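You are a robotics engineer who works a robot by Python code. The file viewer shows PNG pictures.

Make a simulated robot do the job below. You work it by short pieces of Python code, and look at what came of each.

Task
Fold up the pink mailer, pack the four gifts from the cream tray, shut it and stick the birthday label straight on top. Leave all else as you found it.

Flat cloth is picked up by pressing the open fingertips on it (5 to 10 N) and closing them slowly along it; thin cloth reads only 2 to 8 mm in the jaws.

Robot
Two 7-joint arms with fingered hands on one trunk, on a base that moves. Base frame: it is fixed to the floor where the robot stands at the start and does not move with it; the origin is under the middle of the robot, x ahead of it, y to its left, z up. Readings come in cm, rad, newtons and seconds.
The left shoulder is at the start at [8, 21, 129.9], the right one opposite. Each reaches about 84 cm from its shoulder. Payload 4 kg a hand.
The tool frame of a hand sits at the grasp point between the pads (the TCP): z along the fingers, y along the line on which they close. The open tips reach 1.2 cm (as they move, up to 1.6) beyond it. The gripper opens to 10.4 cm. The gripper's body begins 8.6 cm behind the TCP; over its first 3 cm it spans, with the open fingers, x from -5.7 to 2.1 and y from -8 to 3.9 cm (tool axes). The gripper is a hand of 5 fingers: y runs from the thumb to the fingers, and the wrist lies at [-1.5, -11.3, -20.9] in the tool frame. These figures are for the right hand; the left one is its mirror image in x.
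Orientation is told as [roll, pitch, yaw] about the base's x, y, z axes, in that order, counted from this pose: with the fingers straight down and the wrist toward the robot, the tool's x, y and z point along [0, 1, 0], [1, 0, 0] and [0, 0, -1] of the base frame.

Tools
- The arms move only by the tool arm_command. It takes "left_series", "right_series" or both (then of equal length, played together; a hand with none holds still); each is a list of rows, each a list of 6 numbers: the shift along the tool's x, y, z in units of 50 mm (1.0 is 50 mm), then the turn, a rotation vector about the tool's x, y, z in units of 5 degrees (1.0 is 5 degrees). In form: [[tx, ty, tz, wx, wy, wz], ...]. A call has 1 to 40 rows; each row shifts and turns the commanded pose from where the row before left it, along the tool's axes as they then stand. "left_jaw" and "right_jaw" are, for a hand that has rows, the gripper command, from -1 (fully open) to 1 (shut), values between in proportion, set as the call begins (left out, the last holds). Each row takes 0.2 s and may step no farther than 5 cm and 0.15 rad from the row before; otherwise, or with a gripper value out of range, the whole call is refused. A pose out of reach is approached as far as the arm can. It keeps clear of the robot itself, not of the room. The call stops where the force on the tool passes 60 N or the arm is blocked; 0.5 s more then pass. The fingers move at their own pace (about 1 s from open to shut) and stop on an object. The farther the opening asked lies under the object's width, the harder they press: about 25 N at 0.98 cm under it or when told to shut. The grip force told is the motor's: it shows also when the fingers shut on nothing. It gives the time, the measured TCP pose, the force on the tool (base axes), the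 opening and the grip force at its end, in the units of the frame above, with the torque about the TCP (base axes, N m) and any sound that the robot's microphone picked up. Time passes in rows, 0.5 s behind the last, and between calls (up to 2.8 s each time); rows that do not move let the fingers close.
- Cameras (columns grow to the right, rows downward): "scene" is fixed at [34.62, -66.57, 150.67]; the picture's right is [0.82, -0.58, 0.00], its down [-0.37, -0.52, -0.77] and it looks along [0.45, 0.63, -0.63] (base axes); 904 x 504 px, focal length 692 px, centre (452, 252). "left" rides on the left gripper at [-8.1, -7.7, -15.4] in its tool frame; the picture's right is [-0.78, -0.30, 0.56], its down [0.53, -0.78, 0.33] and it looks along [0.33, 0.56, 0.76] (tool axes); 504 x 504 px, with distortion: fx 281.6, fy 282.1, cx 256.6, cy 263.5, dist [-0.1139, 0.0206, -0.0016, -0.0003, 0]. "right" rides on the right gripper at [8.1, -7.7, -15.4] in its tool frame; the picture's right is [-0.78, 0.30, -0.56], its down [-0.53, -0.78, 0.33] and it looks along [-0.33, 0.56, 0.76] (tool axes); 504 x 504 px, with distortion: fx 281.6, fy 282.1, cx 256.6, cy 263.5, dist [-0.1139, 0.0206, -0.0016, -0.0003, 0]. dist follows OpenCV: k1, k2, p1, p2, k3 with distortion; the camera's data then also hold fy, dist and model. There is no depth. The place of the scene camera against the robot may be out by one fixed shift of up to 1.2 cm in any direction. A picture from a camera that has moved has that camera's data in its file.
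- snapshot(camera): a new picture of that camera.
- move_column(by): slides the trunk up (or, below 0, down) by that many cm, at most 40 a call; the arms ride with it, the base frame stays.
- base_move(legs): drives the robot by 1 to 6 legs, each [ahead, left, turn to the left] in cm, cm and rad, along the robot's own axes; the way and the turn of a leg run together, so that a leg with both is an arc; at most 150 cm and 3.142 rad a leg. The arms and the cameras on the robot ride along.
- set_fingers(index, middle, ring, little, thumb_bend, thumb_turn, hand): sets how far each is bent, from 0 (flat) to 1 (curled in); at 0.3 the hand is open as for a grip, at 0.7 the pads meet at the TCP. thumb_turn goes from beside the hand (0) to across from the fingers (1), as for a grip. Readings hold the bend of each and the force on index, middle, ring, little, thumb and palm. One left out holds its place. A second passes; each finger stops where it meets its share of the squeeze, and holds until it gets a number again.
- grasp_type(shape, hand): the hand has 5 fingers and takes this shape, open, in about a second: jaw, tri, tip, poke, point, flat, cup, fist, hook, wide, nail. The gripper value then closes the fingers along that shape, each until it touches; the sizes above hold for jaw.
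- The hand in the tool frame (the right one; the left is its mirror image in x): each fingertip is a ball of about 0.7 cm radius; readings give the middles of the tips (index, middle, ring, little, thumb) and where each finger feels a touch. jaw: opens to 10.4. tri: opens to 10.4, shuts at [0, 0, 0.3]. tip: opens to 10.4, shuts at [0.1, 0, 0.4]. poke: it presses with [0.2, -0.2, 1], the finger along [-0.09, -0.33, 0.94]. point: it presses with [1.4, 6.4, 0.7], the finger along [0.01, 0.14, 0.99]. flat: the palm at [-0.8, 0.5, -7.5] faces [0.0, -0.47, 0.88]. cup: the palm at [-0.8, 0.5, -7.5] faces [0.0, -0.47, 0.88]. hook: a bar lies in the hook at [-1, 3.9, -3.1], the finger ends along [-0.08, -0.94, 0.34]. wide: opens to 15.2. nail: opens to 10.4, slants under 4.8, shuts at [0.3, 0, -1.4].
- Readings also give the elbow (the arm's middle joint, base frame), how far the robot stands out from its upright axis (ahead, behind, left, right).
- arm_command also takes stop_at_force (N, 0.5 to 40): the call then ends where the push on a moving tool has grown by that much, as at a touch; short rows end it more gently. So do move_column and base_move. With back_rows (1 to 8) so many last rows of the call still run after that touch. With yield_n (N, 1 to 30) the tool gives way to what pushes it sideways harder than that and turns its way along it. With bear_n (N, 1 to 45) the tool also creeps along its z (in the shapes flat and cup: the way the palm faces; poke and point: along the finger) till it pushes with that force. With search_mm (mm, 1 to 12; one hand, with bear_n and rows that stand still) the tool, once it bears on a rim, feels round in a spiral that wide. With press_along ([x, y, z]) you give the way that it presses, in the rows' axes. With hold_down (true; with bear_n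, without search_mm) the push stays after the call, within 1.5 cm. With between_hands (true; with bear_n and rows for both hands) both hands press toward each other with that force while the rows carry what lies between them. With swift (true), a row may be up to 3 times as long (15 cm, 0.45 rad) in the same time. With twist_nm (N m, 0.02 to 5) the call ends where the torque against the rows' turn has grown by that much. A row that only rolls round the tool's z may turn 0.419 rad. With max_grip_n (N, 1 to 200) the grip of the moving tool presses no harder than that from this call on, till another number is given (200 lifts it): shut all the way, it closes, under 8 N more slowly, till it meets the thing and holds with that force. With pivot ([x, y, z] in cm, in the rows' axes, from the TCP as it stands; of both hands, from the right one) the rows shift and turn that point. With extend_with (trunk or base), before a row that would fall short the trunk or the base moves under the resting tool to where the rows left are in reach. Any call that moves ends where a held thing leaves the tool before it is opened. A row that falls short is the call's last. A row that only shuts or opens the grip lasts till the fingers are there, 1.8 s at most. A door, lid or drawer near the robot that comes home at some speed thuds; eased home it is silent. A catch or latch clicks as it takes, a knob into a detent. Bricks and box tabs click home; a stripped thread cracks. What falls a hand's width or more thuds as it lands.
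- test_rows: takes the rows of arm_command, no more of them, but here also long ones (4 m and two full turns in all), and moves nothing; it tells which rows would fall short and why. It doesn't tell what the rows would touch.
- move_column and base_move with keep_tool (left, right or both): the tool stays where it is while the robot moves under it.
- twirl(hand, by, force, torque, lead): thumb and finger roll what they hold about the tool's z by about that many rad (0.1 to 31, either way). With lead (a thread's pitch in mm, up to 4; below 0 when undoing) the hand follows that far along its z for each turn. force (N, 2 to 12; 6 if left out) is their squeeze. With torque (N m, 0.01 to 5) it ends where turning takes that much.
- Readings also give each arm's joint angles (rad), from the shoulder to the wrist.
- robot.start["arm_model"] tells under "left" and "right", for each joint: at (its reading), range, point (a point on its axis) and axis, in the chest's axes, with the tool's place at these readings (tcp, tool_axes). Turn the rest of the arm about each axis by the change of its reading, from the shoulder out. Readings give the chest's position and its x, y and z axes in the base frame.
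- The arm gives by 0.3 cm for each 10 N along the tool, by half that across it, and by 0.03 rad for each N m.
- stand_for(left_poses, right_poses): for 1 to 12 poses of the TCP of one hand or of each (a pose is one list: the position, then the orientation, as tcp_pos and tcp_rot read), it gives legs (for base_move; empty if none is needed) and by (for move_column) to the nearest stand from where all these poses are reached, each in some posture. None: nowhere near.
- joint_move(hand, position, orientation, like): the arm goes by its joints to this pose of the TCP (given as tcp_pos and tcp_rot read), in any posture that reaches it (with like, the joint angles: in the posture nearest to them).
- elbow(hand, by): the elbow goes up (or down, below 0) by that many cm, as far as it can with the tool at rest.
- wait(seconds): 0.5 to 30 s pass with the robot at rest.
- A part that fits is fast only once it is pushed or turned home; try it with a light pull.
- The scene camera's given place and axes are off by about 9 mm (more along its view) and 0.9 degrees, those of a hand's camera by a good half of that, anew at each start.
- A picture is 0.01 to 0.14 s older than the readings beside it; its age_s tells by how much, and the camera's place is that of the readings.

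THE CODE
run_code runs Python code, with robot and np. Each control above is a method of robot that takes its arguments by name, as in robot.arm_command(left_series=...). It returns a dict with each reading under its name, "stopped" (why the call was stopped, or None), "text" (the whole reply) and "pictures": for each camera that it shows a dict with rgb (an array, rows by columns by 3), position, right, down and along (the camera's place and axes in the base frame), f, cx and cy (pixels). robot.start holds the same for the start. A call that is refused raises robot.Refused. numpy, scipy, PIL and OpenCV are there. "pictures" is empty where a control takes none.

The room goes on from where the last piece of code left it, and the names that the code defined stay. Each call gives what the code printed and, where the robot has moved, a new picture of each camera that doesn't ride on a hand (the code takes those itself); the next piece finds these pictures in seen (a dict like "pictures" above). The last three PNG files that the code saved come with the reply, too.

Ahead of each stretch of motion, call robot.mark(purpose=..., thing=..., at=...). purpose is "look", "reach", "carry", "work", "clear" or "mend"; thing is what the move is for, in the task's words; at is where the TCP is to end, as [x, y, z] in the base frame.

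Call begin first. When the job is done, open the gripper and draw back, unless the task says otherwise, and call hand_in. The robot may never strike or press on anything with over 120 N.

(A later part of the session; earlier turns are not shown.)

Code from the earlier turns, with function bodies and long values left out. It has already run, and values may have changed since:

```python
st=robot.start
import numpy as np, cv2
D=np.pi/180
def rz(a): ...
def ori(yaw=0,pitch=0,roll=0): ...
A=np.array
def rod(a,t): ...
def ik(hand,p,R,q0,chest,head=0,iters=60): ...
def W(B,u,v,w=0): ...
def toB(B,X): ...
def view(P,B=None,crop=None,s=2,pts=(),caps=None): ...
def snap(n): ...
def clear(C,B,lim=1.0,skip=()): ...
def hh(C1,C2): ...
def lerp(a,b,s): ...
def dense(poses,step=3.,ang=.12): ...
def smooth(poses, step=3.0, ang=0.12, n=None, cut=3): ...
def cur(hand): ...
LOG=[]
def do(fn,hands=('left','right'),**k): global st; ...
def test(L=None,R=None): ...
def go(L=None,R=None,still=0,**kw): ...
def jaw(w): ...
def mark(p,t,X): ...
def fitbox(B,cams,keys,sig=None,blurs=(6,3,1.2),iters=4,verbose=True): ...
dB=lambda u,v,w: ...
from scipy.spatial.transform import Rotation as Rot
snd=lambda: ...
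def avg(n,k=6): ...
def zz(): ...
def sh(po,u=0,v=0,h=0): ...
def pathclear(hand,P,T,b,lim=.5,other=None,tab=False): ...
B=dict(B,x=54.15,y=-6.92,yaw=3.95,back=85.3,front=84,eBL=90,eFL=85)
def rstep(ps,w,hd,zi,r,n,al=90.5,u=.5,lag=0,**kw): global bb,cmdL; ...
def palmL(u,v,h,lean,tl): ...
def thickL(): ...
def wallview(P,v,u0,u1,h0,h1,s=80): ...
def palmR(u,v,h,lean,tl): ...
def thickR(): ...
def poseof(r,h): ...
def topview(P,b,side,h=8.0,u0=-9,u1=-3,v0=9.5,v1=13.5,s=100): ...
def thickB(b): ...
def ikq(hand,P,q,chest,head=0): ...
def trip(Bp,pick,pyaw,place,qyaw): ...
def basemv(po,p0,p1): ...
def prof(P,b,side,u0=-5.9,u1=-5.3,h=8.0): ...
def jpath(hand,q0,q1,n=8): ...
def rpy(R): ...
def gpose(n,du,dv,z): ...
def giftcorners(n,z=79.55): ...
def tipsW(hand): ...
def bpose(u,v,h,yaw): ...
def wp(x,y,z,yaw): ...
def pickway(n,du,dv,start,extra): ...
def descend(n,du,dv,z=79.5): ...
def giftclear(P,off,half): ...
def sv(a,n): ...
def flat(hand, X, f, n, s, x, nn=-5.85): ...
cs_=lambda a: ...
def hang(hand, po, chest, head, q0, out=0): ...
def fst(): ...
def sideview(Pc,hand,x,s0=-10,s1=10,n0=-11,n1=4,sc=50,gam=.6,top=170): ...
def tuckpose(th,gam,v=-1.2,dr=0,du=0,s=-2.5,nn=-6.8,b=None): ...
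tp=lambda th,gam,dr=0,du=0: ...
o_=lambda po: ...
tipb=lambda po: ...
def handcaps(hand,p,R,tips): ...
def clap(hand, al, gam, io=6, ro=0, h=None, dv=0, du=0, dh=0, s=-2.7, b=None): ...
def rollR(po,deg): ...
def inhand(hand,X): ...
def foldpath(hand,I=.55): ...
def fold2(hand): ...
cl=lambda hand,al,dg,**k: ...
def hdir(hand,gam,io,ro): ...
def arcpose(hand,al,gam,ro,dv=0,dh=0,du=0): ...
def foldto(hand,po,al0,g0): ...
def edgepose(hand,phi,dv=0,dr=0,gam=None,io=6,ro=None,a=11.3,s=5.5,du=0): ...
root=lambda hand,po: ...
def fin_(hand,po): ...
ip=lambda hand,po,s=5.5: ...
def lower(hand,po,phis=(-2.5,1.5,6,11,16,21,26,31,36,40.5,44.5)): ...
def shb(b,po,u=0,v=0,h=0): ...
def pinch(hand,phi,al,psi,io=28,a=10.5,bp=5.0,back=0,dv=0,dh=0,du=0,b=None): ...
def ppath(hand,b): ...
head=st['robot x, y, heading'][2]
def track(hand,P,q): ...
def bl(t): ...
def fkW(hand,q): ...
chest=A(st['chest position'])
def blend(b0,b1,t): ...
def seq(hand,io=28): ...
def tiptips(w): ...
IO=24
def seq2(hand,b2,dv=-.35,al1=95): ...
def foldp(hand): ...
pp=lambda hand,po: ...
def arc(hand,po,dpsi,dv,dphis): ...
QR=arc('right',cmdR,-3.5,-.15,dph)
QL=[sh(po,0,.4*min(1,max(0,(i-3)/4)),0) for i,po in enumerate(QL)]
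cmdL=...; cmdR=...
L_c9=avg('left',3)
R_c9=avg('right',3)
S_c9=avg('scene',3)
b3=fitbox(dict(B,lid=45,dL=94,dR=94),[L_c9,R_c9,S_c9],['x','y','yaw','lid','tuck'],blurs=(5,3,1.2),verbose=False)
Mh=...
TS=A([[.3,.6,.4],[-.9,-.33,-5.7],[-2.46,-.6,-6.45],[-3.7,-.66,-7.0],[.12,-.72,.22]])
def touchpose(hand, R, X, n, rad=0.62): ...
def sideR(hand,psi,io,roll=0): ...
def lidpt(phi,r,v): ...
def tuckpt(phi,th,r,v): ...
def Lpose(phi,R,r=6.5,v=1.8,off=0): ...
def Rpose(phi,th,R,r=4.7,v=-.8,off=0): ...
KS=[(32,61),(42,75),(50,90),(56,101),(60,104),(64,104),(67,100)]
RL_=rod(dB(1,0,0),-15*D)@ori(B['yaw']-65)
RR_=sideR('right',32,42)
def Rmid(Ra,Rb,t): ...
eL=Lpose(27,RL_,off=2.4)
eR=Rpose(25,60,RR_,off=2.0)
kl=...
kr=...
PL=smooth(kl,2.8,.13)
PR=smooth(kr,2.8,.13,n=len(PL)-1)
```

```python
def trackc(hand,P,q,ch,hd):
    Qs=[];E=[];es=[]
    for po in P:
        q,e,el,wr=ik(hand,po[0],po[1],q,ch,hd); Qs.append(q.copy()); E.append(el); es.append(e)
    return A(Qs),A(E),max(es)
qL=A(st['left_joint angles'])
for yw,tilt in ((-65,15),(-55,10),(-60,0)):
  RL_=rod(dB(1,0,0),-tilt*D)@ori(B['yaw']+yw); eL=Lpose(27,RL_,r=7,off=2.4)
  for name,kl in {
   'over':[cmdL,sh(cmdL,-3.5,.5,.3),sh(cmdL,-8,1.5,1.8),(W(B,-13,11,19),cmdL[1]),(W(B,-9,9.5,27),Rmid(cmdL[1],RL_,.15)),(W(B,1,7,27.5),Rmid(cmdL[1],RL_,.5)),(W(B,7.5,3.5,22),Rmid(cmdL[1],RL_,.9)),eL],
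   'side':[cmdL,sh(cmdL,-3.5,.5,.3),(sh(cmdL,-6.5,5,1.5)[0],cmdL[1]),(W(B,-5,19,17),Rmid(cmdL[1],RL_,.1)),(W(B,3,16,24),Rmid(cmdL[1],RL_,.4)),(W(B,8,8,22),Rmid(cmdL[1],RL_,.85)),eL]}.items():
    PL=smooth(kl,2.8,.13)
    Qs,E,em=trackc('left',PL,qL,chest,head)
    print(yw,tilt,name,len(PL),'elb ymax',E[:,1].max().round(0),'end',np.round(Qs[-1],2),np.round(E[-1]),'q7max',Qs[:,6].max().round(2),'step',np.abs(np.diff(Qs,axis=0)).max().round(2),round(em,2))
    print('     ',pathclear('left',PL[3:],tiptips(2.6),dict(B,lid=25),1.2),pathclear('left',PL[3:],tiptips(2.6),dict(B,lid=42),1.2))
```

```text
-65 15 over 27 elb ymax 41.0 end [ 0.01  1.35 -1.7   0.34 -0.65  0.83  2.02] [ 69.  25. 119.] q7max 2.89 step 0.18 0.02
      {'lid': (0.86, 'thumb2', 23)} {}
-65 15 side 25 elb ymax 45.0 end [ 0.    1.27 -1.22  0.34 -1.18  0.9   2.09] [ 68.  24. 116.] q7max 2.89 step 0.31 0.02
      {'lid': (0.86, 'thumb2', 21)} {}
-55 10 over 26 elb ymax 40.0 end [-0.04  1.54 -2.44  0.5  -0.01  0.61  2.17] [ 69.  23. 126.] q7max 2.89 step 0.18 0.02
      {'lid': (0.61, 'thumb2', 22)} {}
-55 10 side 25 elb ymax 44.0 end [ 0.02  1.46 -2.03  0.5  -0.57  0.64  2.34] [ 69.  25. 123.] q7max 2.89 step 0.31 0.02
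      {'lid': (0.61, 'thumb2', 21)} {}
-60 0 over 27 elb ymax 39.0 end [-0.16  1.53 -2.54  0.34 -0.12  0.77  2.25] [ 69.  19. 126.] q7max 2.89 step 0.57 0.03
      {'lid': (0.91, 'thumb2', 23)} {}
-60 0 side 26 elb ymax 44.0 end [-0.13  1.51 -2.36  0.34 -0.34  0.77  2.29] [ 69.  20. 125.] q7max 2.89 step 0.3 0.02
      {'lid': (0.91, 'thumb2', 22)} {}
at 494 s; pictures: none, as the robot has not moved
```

```python
def Hlid(hand,phi,R,r=7,v=-2,off=0):
    X,n=lidpt(phi,r,v); return touchpose(hand,R,X+off*n,n)
def Htuck(hand,phi,th,R,r=4.7,v=.5,off=0):
    X,n=tuckpt(phi,th,r,v); return touchpose(hand,R,X+off*n,n)
qR=A(st['right_joint angles']); qL=A(st['left_joint angles'])
RT_=sideR('left',35,42)
for yw,tilt in ((50,0),(50,12),(58,12),(42,0)):
    RD_=rod(dB(1,0,0),tilt*D)@ori(B['yaw']+yw)
    eR=Hlid('right',27,RD_,off=2.4)
    qe,e,el,wr=ik('right',*eR,A([0,.9,-.3,.8,.5,-1.1,-.5]),chest,head,150)
    print(yw,tilt,np.round(qe,2),round(e,2),np.round(el),np.round(wr),min(hh(handcaps('right',*Hlid('right',p_,RD_),TS),handcaps('left',*Htuck('left',p_,t_,RT_),TS)) for p_,t_ in KS),
      [clear(handcaps('right',*Hlid('right',p_,RD_,off=.15),TS),dict(B,lid=p_+3.5,tuck=t_),.3) for p_,t_ in (KS[0],KS[1],KS[3])])
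    kr=[cmdR,sh(cmdR,-3.5,-.5,.3),(sh(cmdR,-6.5,-4,1.6)[0],Rmid(cmdR[1],RD_,.1)),(W(B,-6,-19,17.5),Rmid(cmdR[1],RD_,.42)),(W(B,2,-17,21.5),Rmid(cmdR[1],RD_,.78)),(W(B,8,-8.5,19),RD_),eR]
    PR=smooth(kr,2.8,.13); Qs,E,em=trackc('right',PR,qR,chest,head)
    print('    ',len(PR),'elb ymin',E[:,1].min().round(0),'end',np.round(Qs[-1],2),np.round(E[-1]),'q6max',Qs[:,5].max().round(2),'step',np.abs(np.diff(Qs,axis=0)).max().round(2),round(em,2))
eL=Htuck('left',25,60,RT_,off=2.0)
kl=[cmdL,sh(cmdL,-3.5,.5,.3),sh(cmdL,-8,1.5,1.5),(W(B,-14,10,18),Rmid(cmdL[1],RT_,.4)),(W(B,-11,5,25),Rmid(cmdL[1],RT_,.85)),sh(eL,-1.5,0,1.2),eL]
PL=smooth(kl,2.8,.13)+[Htuck('left',p_,t_,RT_) for p_,t_ in KS]
Qs,E,em=trackc('left',PL,qL,chest,head)
for i in list(range(0,len(PL),3))+[len(PL)-1]: print(i,np.round(Qs[i],2),np.round(E[i]))
```

```text
50 0 [-0.01  1.14 -0.27  0.51  0.73 -1.2  -0.9 ] 0.01 [ 66. -20. 111.] [ 95. -15. 115.] (4.1, 'cam', 'cam') [[('lid', 'thumb2', -0.07)], [('lid', 'thumb3', 0.06)], [('lid', 'thumb3', 0.06)]]
     24 elb ymin -21.0 end [-0.12  1.13  0.17  0.51  0.37 -1.25 -0.99] [ 65. -16. 111.] q6max -0.35 step 0.53 0.02
50 12 [ 0.03  1.13 -0.17  0.43  0.91 -1.2  -1.02] 0.01 [ 66. -21. 111.] [ 95. -19. 112.] (4.7, 'cam', 'cam') [[('lid', 'thumb2', -0.2)], [('lid', 'thumb3', 0.06)], [('lid', 'thumb3', 0.06)]]
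     24 elb ymin -21.0 end [-0.08  1.14  0.33  0.43  0.48 -1.26 -1.11] [ 66. -17. 111.] q6max -0.33 step 0.56 0.03
58 12 [ 0.03  1.23 -0.16  0.24  0.97 -1.22 -1.24] 0.01 [ 67. -21. 113.] [ 97. -20. 112.] (5.5, 'cam', 'cam') [[('lid', 'thumb2', -0.09)], [('lid', 'thumb3', 0.06)], [('lid', 'thumb3', 0.06)]]
     24 elb ymin -22.0 end [-0.04  1.24  0.36  0.24  0.49 -1.26 -1.29] [ 67. -18. 114.] q6max -0.32 step 0.57 0.03
42 0 [-0.01  1.08 -0.28  0.63  0.65 -1.18 -0.71] 0.03 [ 65. -20. 109.] [ 94. -14. 115.] (3.7, 'cam', 'palm') [[('lid', 'thumb2', -0.18)], [('lid', 'thumb3', 0.06)], [('lid', 'thumb3', 0.06)]]
     24 elb ymin -21.0 end [-0.14  1.07  0.15  0.62  0.33 -1.23 -0.82] [ 64. -16. 109.] q6max -0.37 step 0.51 0.03
0 [ 0.12  0.4  -1.16  1.32 -0.88 -1.36  2.89] [50. 26. 97.]
3 [ 0.37  0.25 -1.42  1.53 -0.99 -1.44  2.83] [45. 27. 96.]
6 [ 0.4   0.42 -1.61  1.82 -0.74 -1.73  2.62] [50. 29. 98.]
9 [ 0.07  0.7  -1.3   1.81 -0.4  -1.89  2.45] [ 58.  26. 102.]
12 [-0.01  0.93 -1.23  1.56 -0.13 -1.77  2.46] [ 63.  24. 107.]
15 [-0.06  0.85 -1.23  1.47 -0.22 -1.69  2.5 ] [ 61.  23. 105.]
18 [-0.09  0.63 -1.22  1.35 -0.42 -1.54  2.6 ] [ 57.  23. 101.]
21 [-0.12  0.57 -1.19  1.29 -0.48 -1.48  2.63] [ 55.  22. 100.]
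21 [-0.12  0.57 -1.19  1.29 -0.48 -1.48  2.63] [ 55.  22. 100.]
at 494 s; pictures: none, as the robot has not moved
```

```python
RD_=rod(dB(1,0,0),5*D)@ori(B['yaw']+50); RT_=sideR('left',35,42)
kl=[cmdL,sh(cmdL,-3.2,.5,.3),sh(cmdL,-8,1.5,1.5)]
kr=[cmdR,sh(cmdR,-3.2,-.5,.3),(sh(cmdR,-6.5,-4,1.6)[0],Rmid(cmdR[1],RD_,.1))]
PL=[cmdL]*3+smooth(kl,1.8,.1,n=5)[1:]; PR=[cmdR]*3+smooth(kr,1.8,.1,n=5)[1:]
for p_ in (25,34,42): print(pathclear('left',PL[3:],tiptips(2.8),dict(B,lid=p_+3.5),.8),pathclear('right',PR[3:],tiptips(2.8),dict(B,lid=p_+3.5),.8))
mark('clear','pink mailer dust flaps',PR[-1][0])
r=go(L=PL,R=PR,left_jaw=jaw(2.8),right_jaw=jaw(2.8))
if st['stopped'] is None: cmdL=PL[-1]; cmdR=PR[-1]
else: cmdL=cur('left'); cmdR=cur('right')
snd()
L_c9=avg('left',3); R_c9=avg('right',3); S_c9=avg('scene',3)
best=None
for l0 in (28,36,43):
    b2=fitbox(dict(B,lid=l0,dL=88,dR=88),[L_c9,R_c9,S_c9],['x','y','yaw','lid','tuck'],blurs=(5,3,1.2),verbose=False)
    print({k:round(float(b2[k]),2) for k in ['x','y','yaw','lid','tuck','dL','dR']})
    if l0==36: b3=b2
sv(view(L_c9,b3,None,2),'l.png'); sv(view(R_c9,b3,None,2),'r.png'); sv(view(S_c9,b3,(410,90,660,330),4),'s.png')
```

```text
{} {}
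{'dL': (0.66, 'idx3', 0)} {}
{'dL': (0.65, 'idx3', 0)} {}
t 497.2 stopped: None
  left p [80.31, 6.11, 91.19] rpy [-65.9  -0.1  73. ] F [0.0, 0.1, -0.7] w 3.01 ff [0.0, 0.1, 0.1, 0.0, 0.0, 0.1] elb [36.53, 21.76, 95.12] q [ 0.6  -0.1  -1.32  1.63 -1.29 -1.2   2.7 ]
  right p [84.46, -18.71, 91.32] rpy [ 62.   -6.3 -50.3] F [-0.4, -0.6, 0.1] w 2.91 ff [0.0, 0.0, 0.0, 0.0, 0.0, 0.1] elb [31.72, -20.01, 95.63] q [-0.08 -0.14  0.08  1.74  0.03 -0.34  1.15]
  > left joints allow a turn about the tool's z of: [1.396, -0.524]
  > right joints allow a turn about the tool's z of: [2.793, 0.0]
  err left [ 0.15 -0.07 -0.07] 0.2
  err right [ 0.3   0.34 -0.24] 0.3
[]
{'x': 92.61, 'y': -4.16, 'yaw': 4.74, 'lid': 21.15, 'tuck': 89.89, 'dL': 88.0, 'dR': 88.0}
{'x': 92.65, 'y': -4.15, 'yaw': 4.52, 'lid': 21.9, 'tuck': 91.49, 'dL': 88.0, 'dR': 88.0}
{'x': 92.58, 'y': -4.16, 'yaw': 3.98, 'lid': 23.1, 'tuck': 91.09, 'dL': 88.0, 'dR': 88.0}
at 497 s; pictures: scene, l.png, r.png, s.png
```

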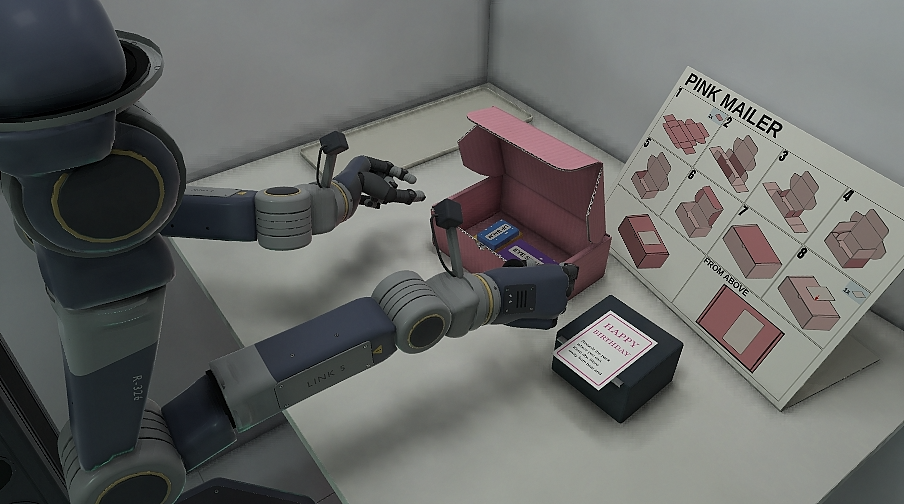

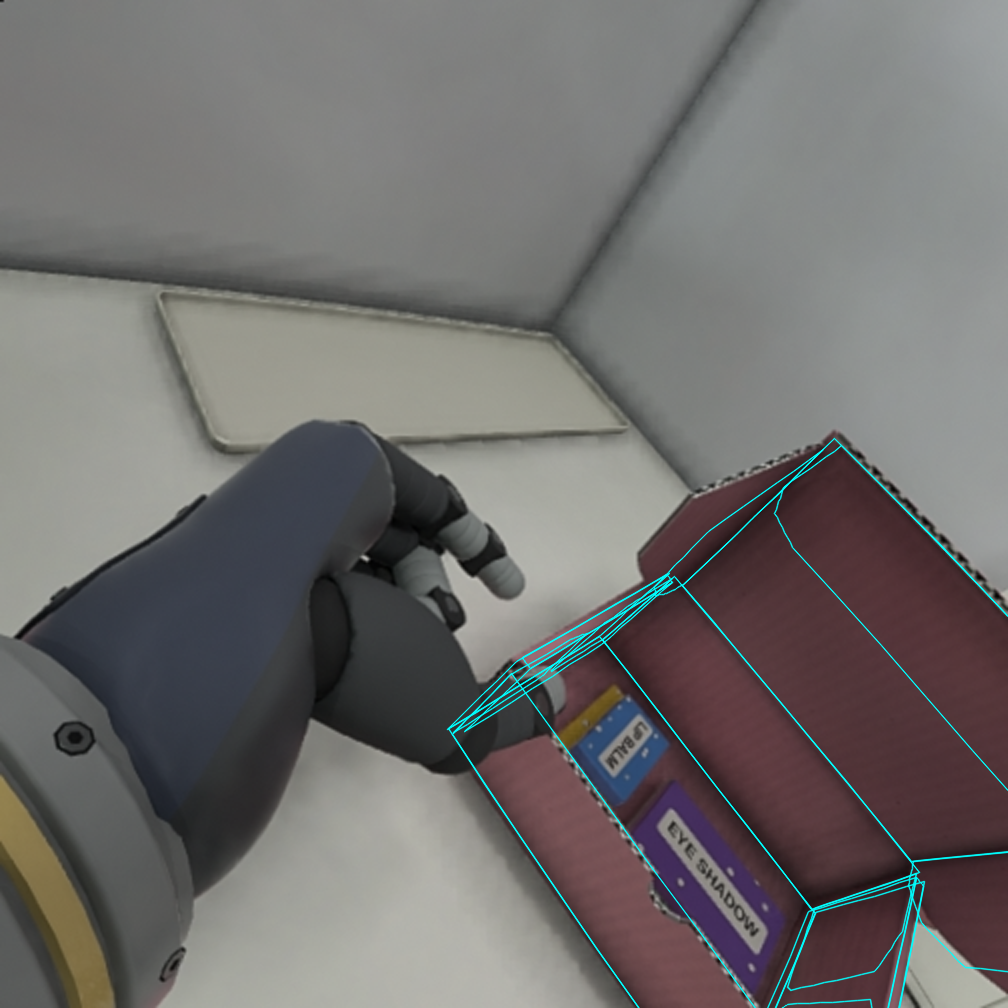

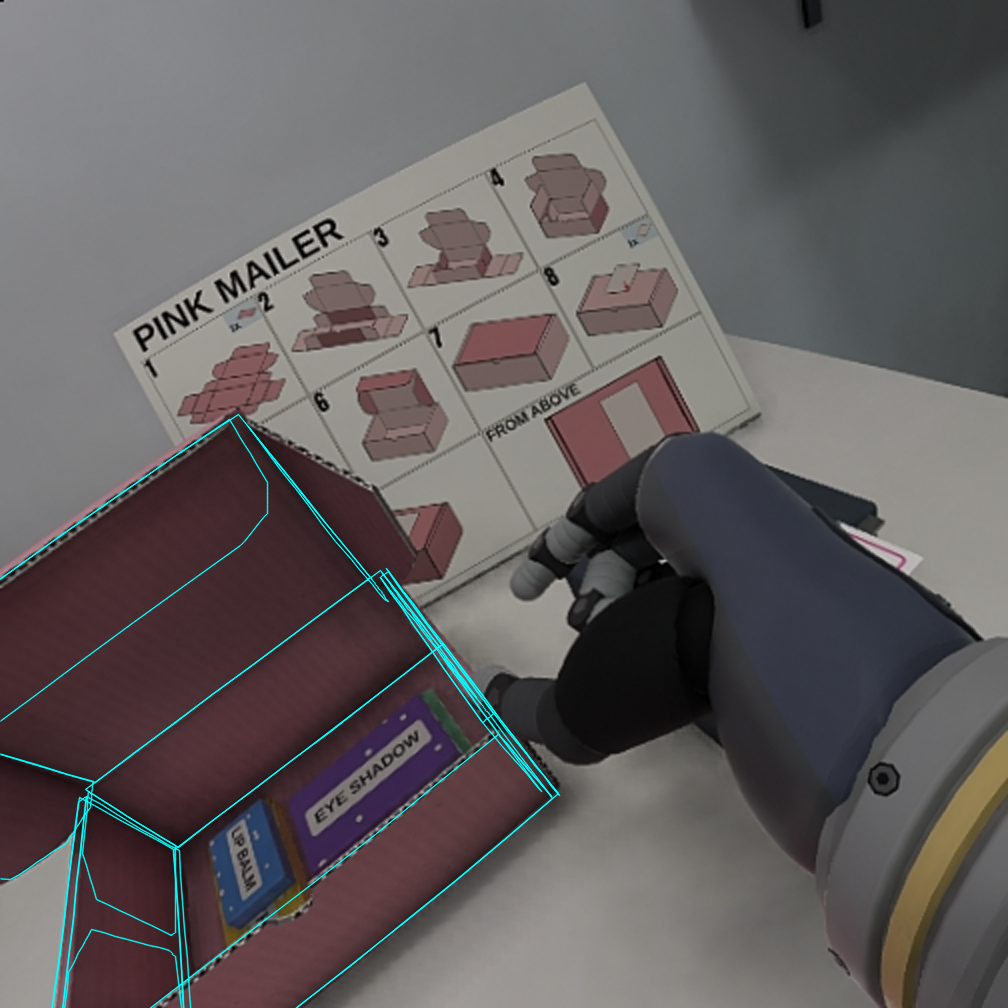

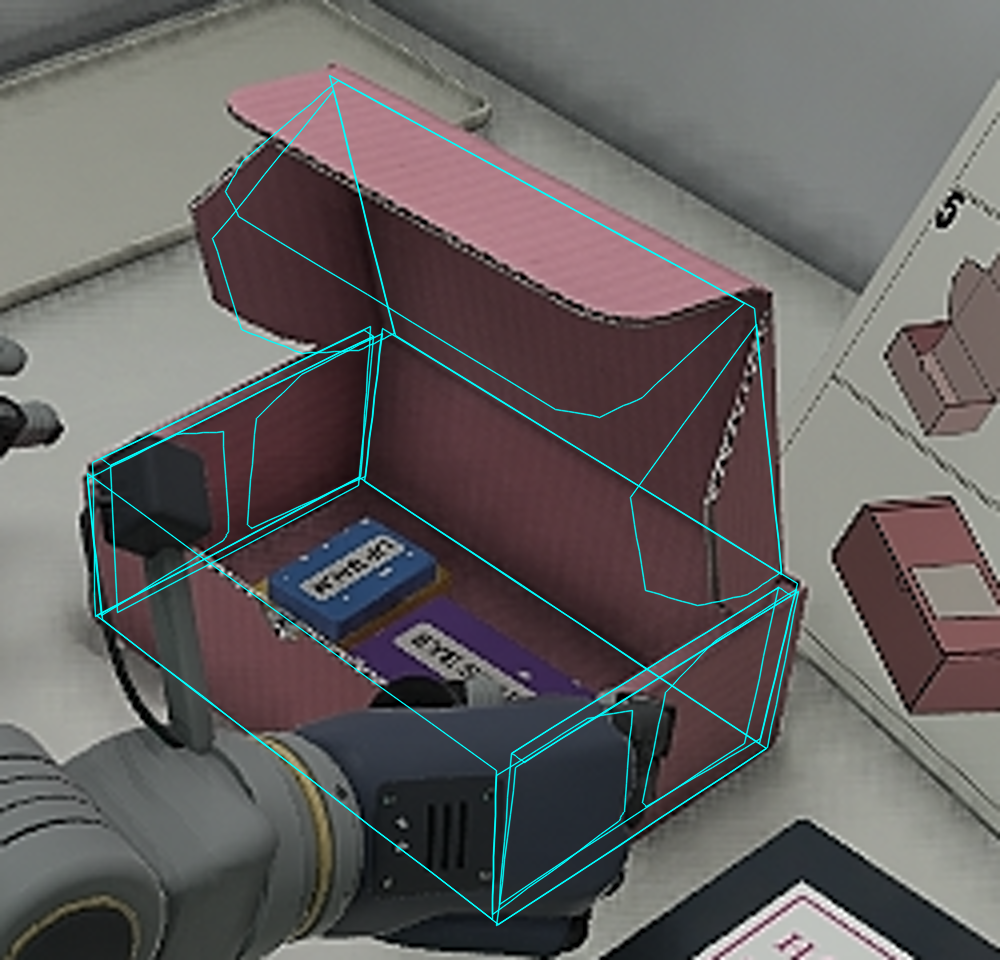

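```python
b=dict(B,x=92.62,y=-4.16,yaw=4.6,lid=20,tuck=61,dL=58,dR=66)
for cams in ([L_c9,R_c9,S_c9],[L_c9,R_c9],[S_c9]):
    b2=fitbox(dict(b),cams,['x','y','yaw','lid','tuck','dL','dR'],blurs=(2,1.2),verbose=False)
    print({k:round(float(b2[k]),2) for k in ['x','y','yaw','lid','tuck','dL','dR']})
    if len(cams)==3: b3=b2
sv(view(L_c9,b3,(280,190,504,400),4),'l.png'); sv(view(R_c9,b3,(40,180,300,400),4),'r.png'); sv(view(S_c9,b3,(410,90,660,330),4),'s.png')
```

```text
{'x': 92.62, 'y': -4.16, 'yaw': 5.31, 'lid': 20.09, 'tuck': 62.36, 'dL': 75.96, 'dR': 68.2}
{'x': 92.63, 'y': -4.24, 'yaw': 6.1, 'lid': 21.1, 'tuck': 60.88, 'dL': 74.77, 'dR': 68.84}
{'x': 92.61, 'y': -4.14, 'yaw': 5.18, 'lid': 19.39, 'tuck': 62.93, 'dL': 76.05, 'dR': 66.0}
at 497 s; pictures: l.png, r.png, s.png
```

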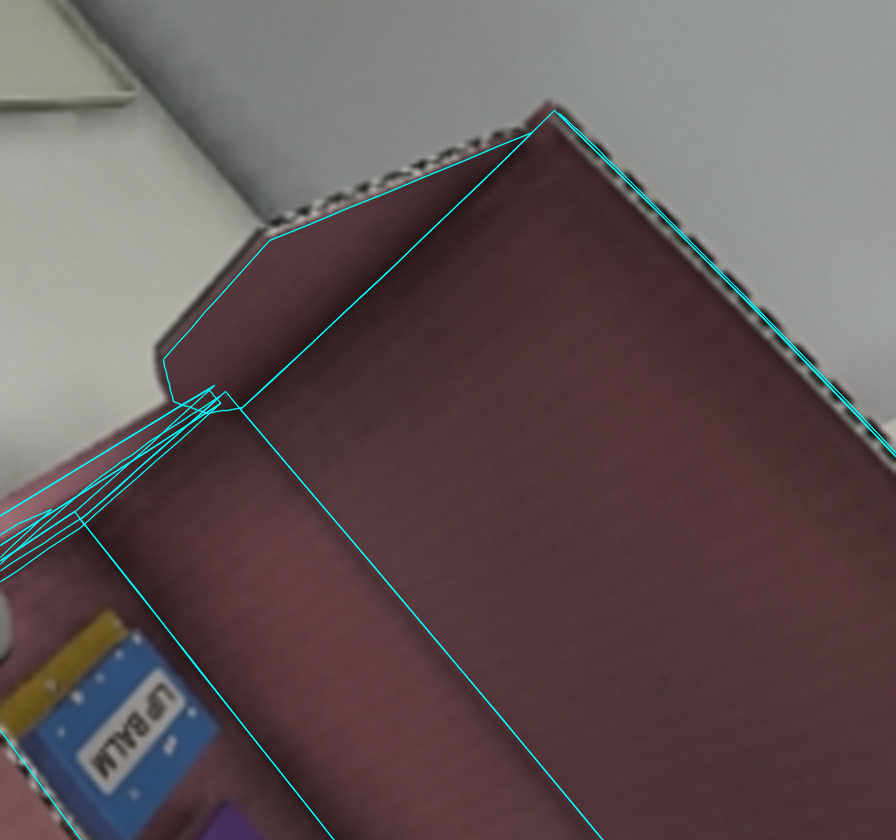

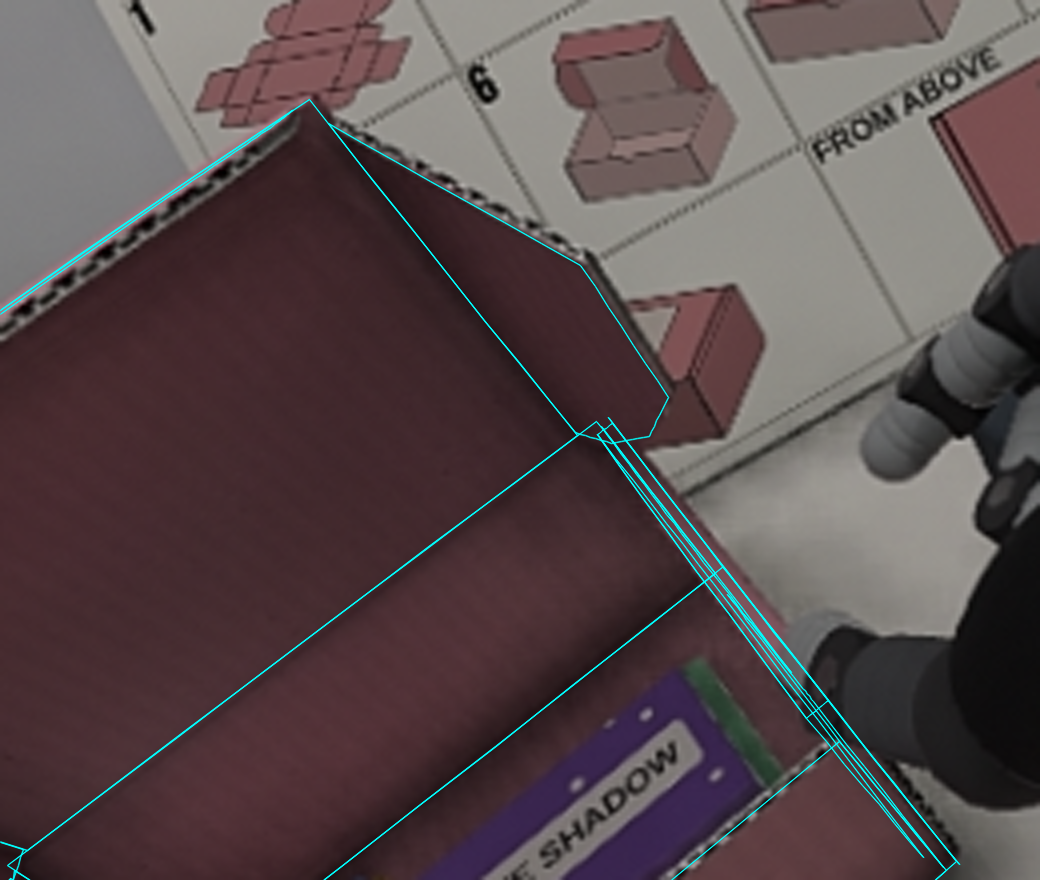

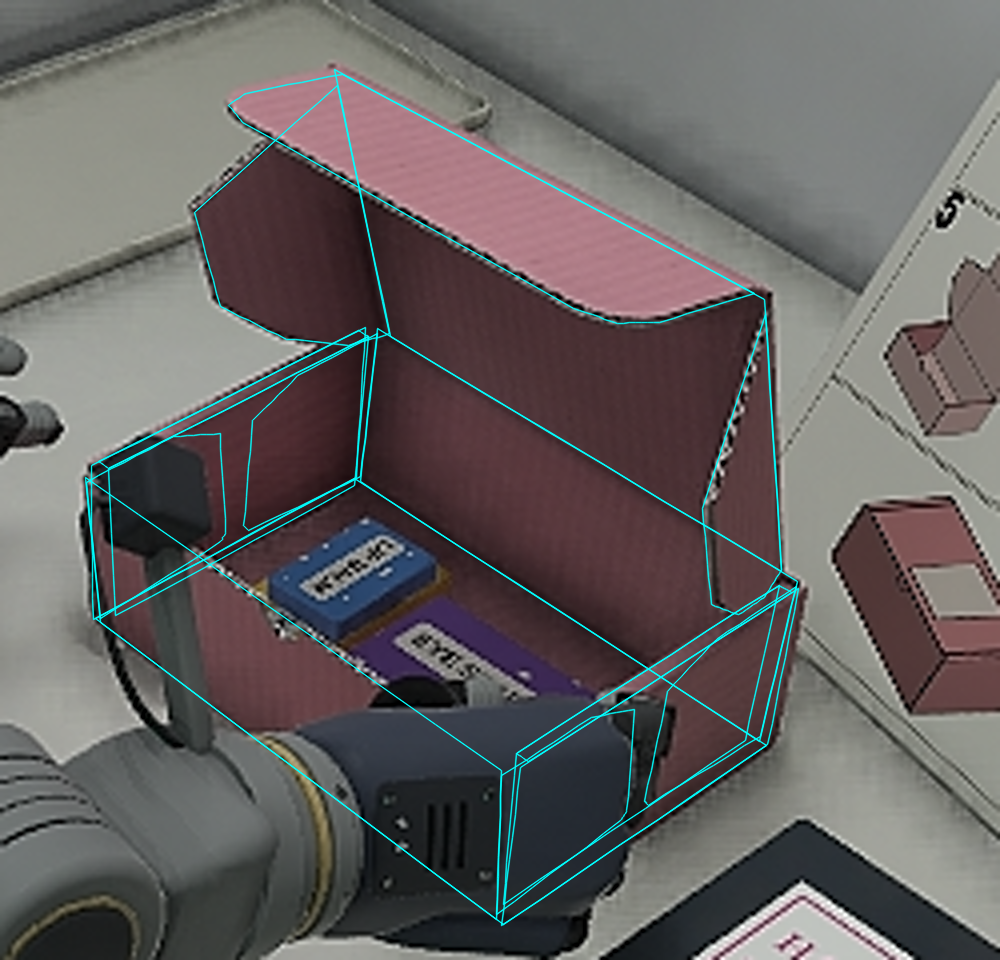

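```python
import inspect
B.update(x=92.62,y=-4.16,yaw=5.2,lid=19.8,tuck=62,dL=76,dR=68)
print(B)
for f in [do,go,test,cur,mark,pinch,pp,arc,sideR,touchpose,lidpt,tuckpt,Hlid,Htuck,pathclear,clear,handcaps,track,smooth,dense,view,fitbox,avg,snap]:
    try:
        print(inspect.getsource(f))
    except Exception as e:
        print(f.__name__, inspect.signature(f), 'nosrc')
```

```text
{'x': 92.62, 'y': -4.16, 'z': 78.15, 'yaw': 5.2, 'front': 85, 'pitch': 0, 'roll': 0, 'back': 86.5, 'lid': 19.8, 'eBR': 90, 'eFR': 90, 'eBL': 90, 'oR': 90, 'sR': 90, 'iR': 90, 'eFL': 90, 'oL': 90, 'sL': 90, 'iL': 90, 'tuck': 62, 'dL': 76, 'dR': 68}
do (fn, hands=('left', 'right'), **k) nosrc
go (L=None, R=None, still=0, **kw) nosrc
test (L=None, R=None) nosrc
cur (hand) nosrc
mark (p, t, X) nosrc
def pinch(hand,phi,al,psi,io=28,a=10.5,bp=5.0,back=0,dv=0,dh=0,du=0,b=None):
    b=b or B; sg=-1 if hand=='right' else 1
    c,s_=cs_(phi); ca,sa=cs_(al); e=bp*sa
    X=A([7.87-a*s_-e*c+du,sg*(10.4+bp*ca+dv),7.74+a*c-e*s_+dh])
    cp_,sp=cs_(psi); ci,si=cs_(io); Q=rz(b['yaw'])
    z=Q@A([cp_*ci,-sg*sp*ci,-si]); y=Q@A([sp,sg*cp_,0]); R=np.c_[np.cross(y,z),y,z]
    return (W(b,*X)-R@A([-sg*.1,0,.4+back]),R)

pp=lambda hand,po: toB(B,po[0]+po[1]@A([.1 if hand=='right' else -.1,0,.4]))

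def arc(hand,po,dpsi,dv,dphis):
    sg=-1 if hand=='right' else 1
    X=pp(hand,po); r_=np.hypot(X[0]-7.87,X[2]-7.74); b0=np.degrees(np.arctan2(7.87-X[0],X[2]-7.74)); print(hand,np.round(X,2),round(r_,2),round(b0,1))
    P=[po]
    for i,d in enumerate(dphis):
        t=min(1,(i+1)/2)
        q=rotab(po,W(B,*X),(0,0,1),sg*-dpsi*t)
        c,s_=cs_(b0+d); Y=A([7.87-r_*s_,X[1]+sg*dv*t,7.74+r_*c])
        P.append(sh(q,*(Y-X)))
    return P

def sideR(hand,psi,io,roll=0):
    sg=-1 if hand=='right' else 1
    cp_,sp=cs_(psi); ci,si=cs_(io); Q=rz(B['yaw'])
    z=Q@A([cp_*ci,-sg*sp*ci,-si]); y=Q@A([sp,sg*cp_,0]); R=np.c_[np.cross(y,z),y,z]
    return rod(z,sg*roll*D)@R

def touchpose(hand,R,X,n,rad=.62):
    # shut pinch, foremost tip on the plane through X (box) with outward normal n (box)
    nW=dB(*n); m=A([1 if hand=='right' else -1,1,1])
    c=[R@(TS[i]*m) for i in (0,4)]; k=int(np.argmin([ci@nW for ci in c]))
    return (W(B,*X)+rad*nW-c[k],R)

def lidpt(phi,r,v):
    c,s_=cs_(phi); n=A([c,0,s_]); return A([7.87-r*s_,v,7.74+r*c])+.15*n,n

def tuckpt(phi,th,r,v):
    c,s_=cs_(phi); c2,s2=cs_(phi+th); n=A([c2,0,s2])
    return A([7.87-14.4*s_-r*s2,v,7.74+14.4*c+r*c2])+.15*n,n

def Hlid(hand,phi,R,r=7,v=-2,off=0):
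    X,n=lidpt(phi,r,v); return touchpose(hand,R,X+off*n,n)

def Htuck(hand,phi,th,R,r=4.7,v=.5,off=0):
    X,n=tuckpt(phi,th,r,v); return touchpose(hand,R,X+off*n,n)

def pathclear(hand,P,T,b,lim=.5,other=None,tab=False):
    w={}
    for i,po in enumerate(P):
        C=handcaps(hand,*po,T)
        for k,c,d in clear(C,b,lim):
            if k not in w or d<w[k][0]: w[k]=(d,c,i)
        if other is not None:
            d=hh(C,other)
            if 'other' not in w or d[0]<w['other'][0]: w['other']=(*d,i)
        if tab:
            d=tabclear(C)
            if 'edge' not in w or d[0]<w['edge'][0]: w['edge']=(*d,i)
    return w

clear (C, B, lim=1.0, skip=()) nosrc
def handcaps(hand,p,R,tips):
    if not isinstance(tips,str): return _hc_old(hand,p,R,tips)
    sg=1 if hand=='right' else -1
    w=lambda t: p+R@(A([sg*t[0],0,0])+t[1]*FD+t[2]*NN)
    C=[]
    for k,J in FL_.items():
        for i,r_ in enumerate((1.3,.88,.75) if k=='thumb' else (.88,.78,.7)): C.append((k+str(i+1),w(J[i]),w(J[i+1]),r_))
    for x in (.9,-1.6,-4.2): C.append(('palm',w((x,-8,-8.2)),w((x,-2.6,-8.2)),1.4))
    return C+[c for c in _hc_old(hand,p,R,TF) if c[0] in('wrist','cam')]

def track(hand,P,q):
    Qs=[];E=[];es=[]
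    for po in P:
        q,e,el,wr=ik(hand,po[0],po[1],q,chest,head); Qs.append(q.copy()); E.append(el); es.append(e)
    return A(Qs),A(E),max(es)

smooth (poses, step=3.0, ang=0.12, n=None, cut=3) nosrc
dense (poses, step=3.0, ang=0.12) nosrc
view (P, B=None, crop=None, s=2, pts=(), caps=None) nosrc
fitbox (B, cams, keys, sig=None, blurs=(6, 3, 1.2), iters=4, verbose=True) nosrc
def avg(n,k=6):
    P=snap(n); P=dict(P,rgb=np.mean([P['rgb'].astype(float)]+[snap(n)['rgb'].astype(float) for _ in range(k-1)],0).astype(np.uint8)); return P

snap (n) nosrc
at 497 s; pictures: none, as the robot has not moved
```

```python
Sd=avg('scene');Ld=avg('left');Rd=avg('right')
sv(view(Sd,B,None,1),'s.png')
sv(np.hstack([view(Ld,B,None,2),view(Rd,B,None,2)]),'lr.png')
sv(np.hstack([np.kron(Ld['rgb'],np.ones((2,2,1),np.uint8)),np.kron(Rd['rgb'],np.ones((2,2,1),np.uint8))]),'lr0.png')
print(cur('left'),cur('right'))
print(cmdL,cmdR)
```

```text
(array([80.31,  6.11, 91.19]), array([[-0.39,  0.29,  0.87],
       [ 0.12,  0.96, -0.27],
       [-0.91,  0.  , -0.41]])) (array([ 84.46, -18.71,  91.32]), array([[ 0.3 ,  0.63,  0.71],
       [ 0.37, -0.76,  0.52],
       [ 0.88,  0.11, -0.47]]))
(array([80.16,  6.18, 91.26]), array([[-0.39,  0.29,  0.87],
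       [ 0.12,  0.96, -0.27],
       [-0.91,  0.  , -0.41]])) (array([ 84.16, -19.05,  91.56]), array([[ 0.3 ,  0.64,  0.71],
       [ 0.37, -0.76,  0.53],
       [ 0.88,  0.1 , -0.47]]))
at 497 s; pictures: s.png
```

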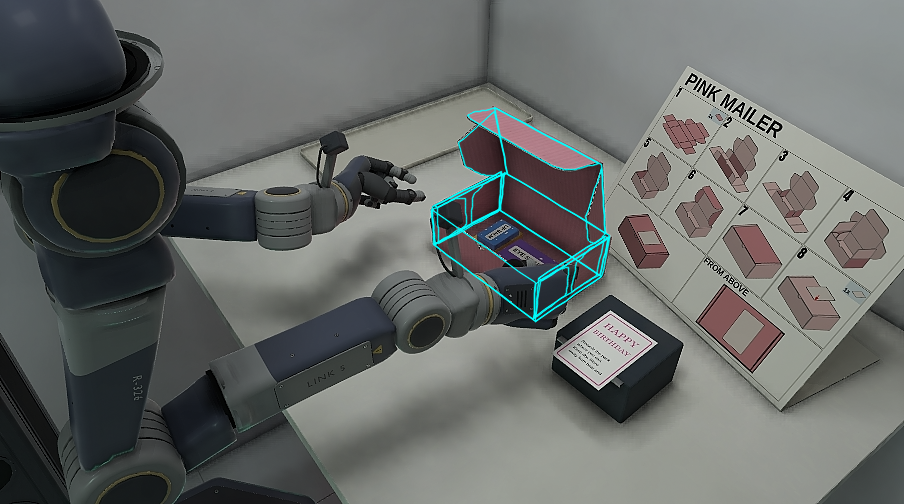

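```python
from PIL import Image
a=np.hstack([view(Ld,B,None,2),view(Rd,B,None,2)]); print(a.shape,a.dtype)
Image.fromarray(a).save('h1.png')
a=np.hstack([np.kron(Ld['rgb'],np.ones((2,2,1),np.uint8)),np.kron(Rd['rgb'],np.ones((2,2,1),np.uint8))])
Image.fromarray(a).save('h0.png')
import dis
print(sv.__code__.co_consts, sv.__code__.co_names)
```

```text
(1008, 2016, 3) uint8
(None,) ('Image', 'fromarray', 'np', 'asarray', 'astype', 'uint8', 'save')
at 497 s; pictures: none, as the robot has not moved
```

```python
sv(view(Ld,B,None,2),'l.png'); sv(view(Rd,B,None,2),'r.png')
```

```text
at 497 s; pictures: l.png, r.png
```

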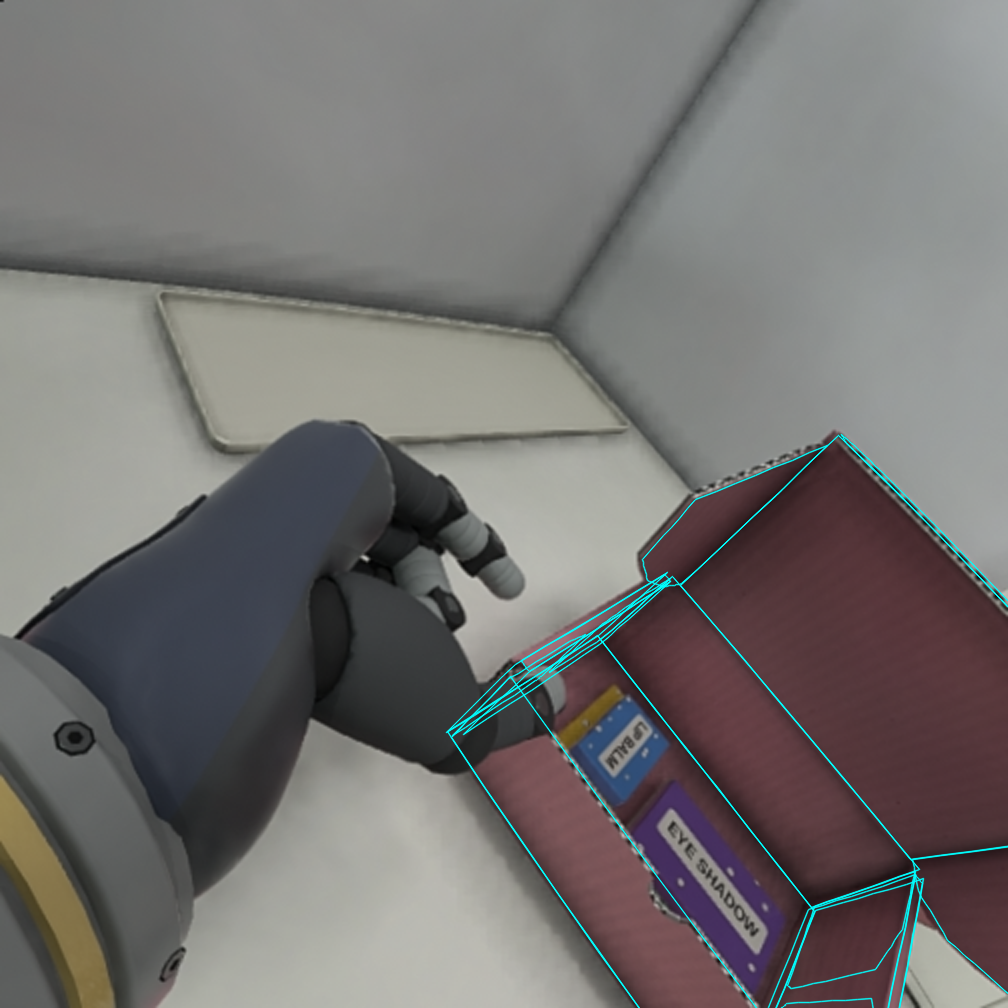

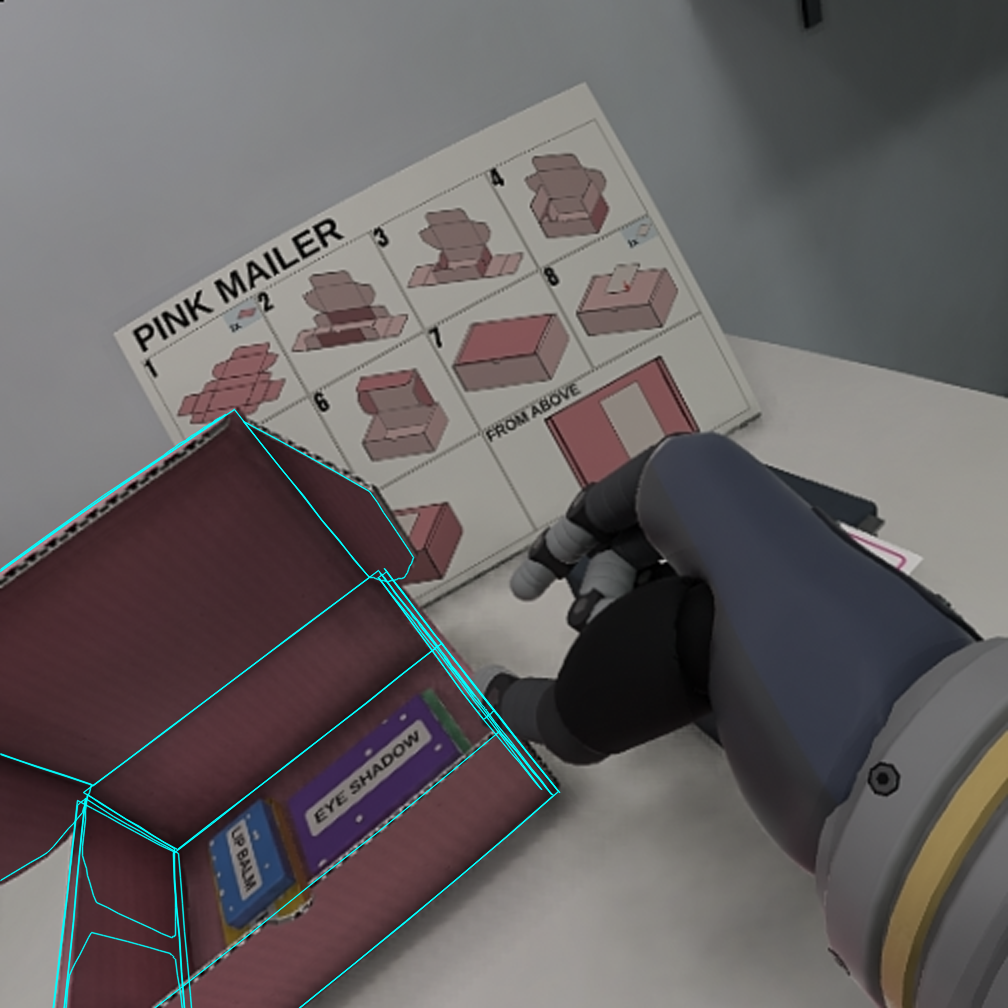

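```python
b4=fitbox(dict(B),[Ld,Rd,Sd],['x','y','yaw','lid','tuck','dL','dR'],blurs=(3,1.5,1.0),verbose=False)
print({k:round(float(b4[k]),2) for k in ['x','y','yaw','lid','tuck','dL','dR','back']})
print(type(LOG),len(LOG))
for l in LOG[-8:]:
    print(str(l)[:600]); print('--')
print(IO,KS)
print(jaw(3),jaw(4))
```

```text
{'x': 92.63, 'y': -4.18, 'yaw': 5.47, 'lid': 20.25, 'tuck': 61.89, 'dL': 75.94, 'dR': 68.23, 'back': 86.5}
<class 'list'> 195
('elbow', {'hand': 'left', 'by': -13}, {'stopped': None, 'text': 'time_s: 478.6\nleft_tcp_pos: [86.39, 14.15, 100.78]\nleft_tcp_rot: [-1.08, 0.003, 1.15]\nleft_ft_force: [0.6, 0.2, -0.9]\nleft_wrist_torque: [-0.05, 0.0, 0.0]\nleft_gripper_width: 9.81\nleft_finger_force: 0.0\nleft_shape: tip\nleft_bend: [0.3, 0.93, 0.95, 0.96, 0.35, 0.97]\nleft_finger forces: [0.0, 0.0, 0.1, 0.0, 0.0, 0.0]\nleft_fingertips: [[-0.05, 5.82, 0.32], [0.89, -0.43, -4.66], [2.54, -0.77, -5.5], [3.71, -0.79, -6.15], [-0.11, -5.92, 0.1]]\nleft_joint angles: [1.576, -0.166, -1.833, 1.951, -0.784, -0.955, 1.861]\nleft_el
--
('arm_command', {'left_series': [[0.07939, 0.03409, -0.14878, 0.52917, 0.0018, 0.2828], [0.08015, 0.02522, -0.15013, 0.52917, 0.0018, 0.2828], [0.08068, 0.01627, -0.15108, 0.52917, 0.0018, 0.2828], [0.081, 0.00729, -0.15161, 0.52917, 0.0018, 0.2828], [0.08109, -0.00172, -0.15173, 0.52917, 0.0018, 0.2828]], 'left_jaw': -0.05769230769230771, 'max_grip_n': 9}, {'stopped': None, 'text': "time_s: 480.4\nleft_tcp_pos: [83.05, 16.54, 100.65]\nleft_tcp_rot: [-1.081, 0.005, 0.882]\nleft_ft_force: [-0.4, 0.1, 0.0]\nleft_wrist_torque: [0.03, 0.01, -0.01]\nleft_gripper_width: 5.64\nleft_finger_force: 0.0\
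--
('arm_command', {'left_series': [[-0.04804, 0.05696, 0.13479, -0.05541, -0.09274, -0.0198], [-0.09408, 0.11244, 0.27089, -0.11082, -0.18548, -0.03959], [-0.09004, 0.10946, 0.27348, -0.11079, -0.18542, -0.03958], [-0.08402, 0.10393, 0.2775, -0.10795, -0.18067, -0.03857], [-0.05929, 0.07402, 0.29237, -0.07824, -0.13096, -0.02795], [-0.01639, 0.02048, 0.3065, -0.0218, -0.03649, -0.00779], [-0.00091, 0.00113, 0.30802, -0.00121, -0.00202, -0.00043], [-0.0, 1e-05, 0.23102, -1e-05, -1e-05, -0.0], [-0.0, 0.0, 0.10781, -0.0, -0.0, -0.0]], 'right_series': [[-0.0211, 0.06661, 0.0511, 0.00097, 0.12341, -0
--
('arm_command', {'left_series': [[-0.00056, 0.0193, 0.27189, 0.03618, 0.00091, -0.04661], [0.0, 0.0, 0.2, 0.0, 0.0, 0.0], [-0.0, 0.0, 0.14, 0.0, 0.0, 0.0], [0.0, -0.0, 0.06, 0.0, 0.0, 0.0]], 'right_series': [[0.00908, -0.00888, 0.29719, 0.04646, 0.01055, 0.00438], [0.0, 0.0, 0.2, 0.0, 0.0, 0.0], [-0.0, 0.0, 0.14, 0.0, 0.0, 0.0], [-0.0, -0.0, 0.06, 0.0, 0.0, 0.0]], 'left_jaw': 0.5, 'right_jaw': 0.5, 'max_grip_n': 10}, {'stopped': None, 'text': "time_s: 484.9\nleft_tcp_pos: [95.54, 10.18, 96.45]\nleft_tcp_rot: [-1.152, -0.005, 0.928]\nleft_ft_force: [0.9, -0.4, -0.6]\nleft_wrist_torque: [-0.02, 
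--
('arm_command', {'left_series': [[0.0, 0.0, 0.0, 0.0, 0.0, 0.0]], 'right_series': [[0.0, 0.0, 0.0, 0.0, 0.0, 0.0]], 'left_jaw': 1, 'right_jaw': 1, 'max_grip_n': 10}, {'stopped': None, 'text': "time_s: 487.5\nleft_tcp_pos: [95.6, 10.07, 96.41]\nleft_tcp_rot: [-1.15, -0.004, 0.928]\nleft_ft_force: [-0.6, 0.3, -0.6]\nleft_mean force: [-0.48, 0.31, 0.1]\nleft_wrist_torque: [0.02, -0.01, 0.01]\nleft_gripper_width: 0.01\nleft_finger_force: 9.7\nleft_shape: tip\nleft_bend: [0.69, 1.0, 1.0, 1.0, 0.71, 1.0]\nleft_finger forces: [9.7, 0.0, 0.0, 0.1, 9.7, 0.0]\nleft_fingertips: [[-0.32, 0.62, 0.37], [0.9
--
('arm_command', {'left_series': [[-0.00286, -0.10815, 0.00258, -0.44662, -0.0, -0.19885], [-0.00494, -0.10824, 0.00767, -0.44662, -0.0, -0.19885], [-0.007, -0.108, 0.01275, -0.44662, 0.0, -0.19885], [-0.00903, -0.10742, 0.01779, -0.44662, 0.0, -0.19885], [-0.01102, -0.10651, 0.02278, -0.44662, -0.0, -0.19885], [0.01313, -0.11881, 0.01444, -0.44662, 0.0, -0.19885], [0.03005, -0.12448, 0.01038, -0.44662, 0.0, -0.19885], [0.02932, -0.12074, 0.01513, -0.44662, -0.0, -0.19885], [0.02803, -0.11668, 0.0196, -0.44662, -0.0, -0.19885], [0.0, 0.0, 0.0, 0.0, 0.0, 0.0], [0.0, 0.0, 0.0, 0.0, 0.0, 0.0]], 'r
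--
('arm_command', {'left_series': [[0.03253, -0.00304, -0.02431, 0.18271, 0.0, 0.08135], [0.06508, -0.01581, -0.0442, 0.18271, -0.0, 0.08135], [0.1322, -0.04989, -0.07563, 0.0, 0.0, 0.0], [0.17633, -0.04031, -0.08835, 0.0, 0.0, 0.0], [0.18402, -0.03598, -0.07326, 0.0, 0.0, 0.0], [0.19032, -0.03124, -0.05767, 0.0, 0.0, 0.0], [0.1952, -0.02612, -0.04169, 0.0, 0.0, 0.0], [0.19556, -0.03919, -0.01857, 0.0, 0.0, 0.0], [0.15791, -0.02722, -0.00306, 0.0, 0.0, 0.0], [0.13858, -0.02069, 0.00594, 0.0, 0.0, 0.0], [0.07915, -0.01048, 0.007, 0.0, 0.0, 0.0], [0.0, 0.0, 0.0, 0.0, 0.0, 0.0], [0.0, 0.0, 0.0, 0.0
--
('arm_command', {'left_series': [[0.0, 0.0, 0.0, 0.0, 0.0, 0.0], [0.0, 0.0, 0.0, 0.0, 0.0, 0.0], [0.07141, -0.05084, -0.21305, 0.0, 0.0, 0.0], [0.1291, -0.09647, -0.43146, 0.0, 0.0, 0.0], [0.08799, -0.08062, -0.44494, 0.0, 0.0, 0.0], [0.05948, -0.05791, -0.33545, 0.0, 0.0, 0.0], [0.02773, -0.02702, -0.15655, 0.0, 0.0, 0.0]], 'right_series': [[0.0, 0.0, 0.0, 0.0, 0.0, 0.0], [0.0, 0.0, 0.0, 0.0, 0.0, 0.0], [-0.06864, -0.06091, -0.20577, 0.00141, -0.00078, -0.00214], [-0.12372, -0.06272, -0.42541, 0.13285, -0.07305, -0.20154], [-0.0742, 0.12005, -0.42628, 0.52063, -0.2863, -0.78983], [-0.06212, 0
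--
24 [(32, 61), (42, 75), (50, 90), (56, 101), (60, 104), (64, 104), (67, 100)]
0.42307692307692313 0.23076923076923084
at 497 s; pictures: none, as the robot has not moved
```

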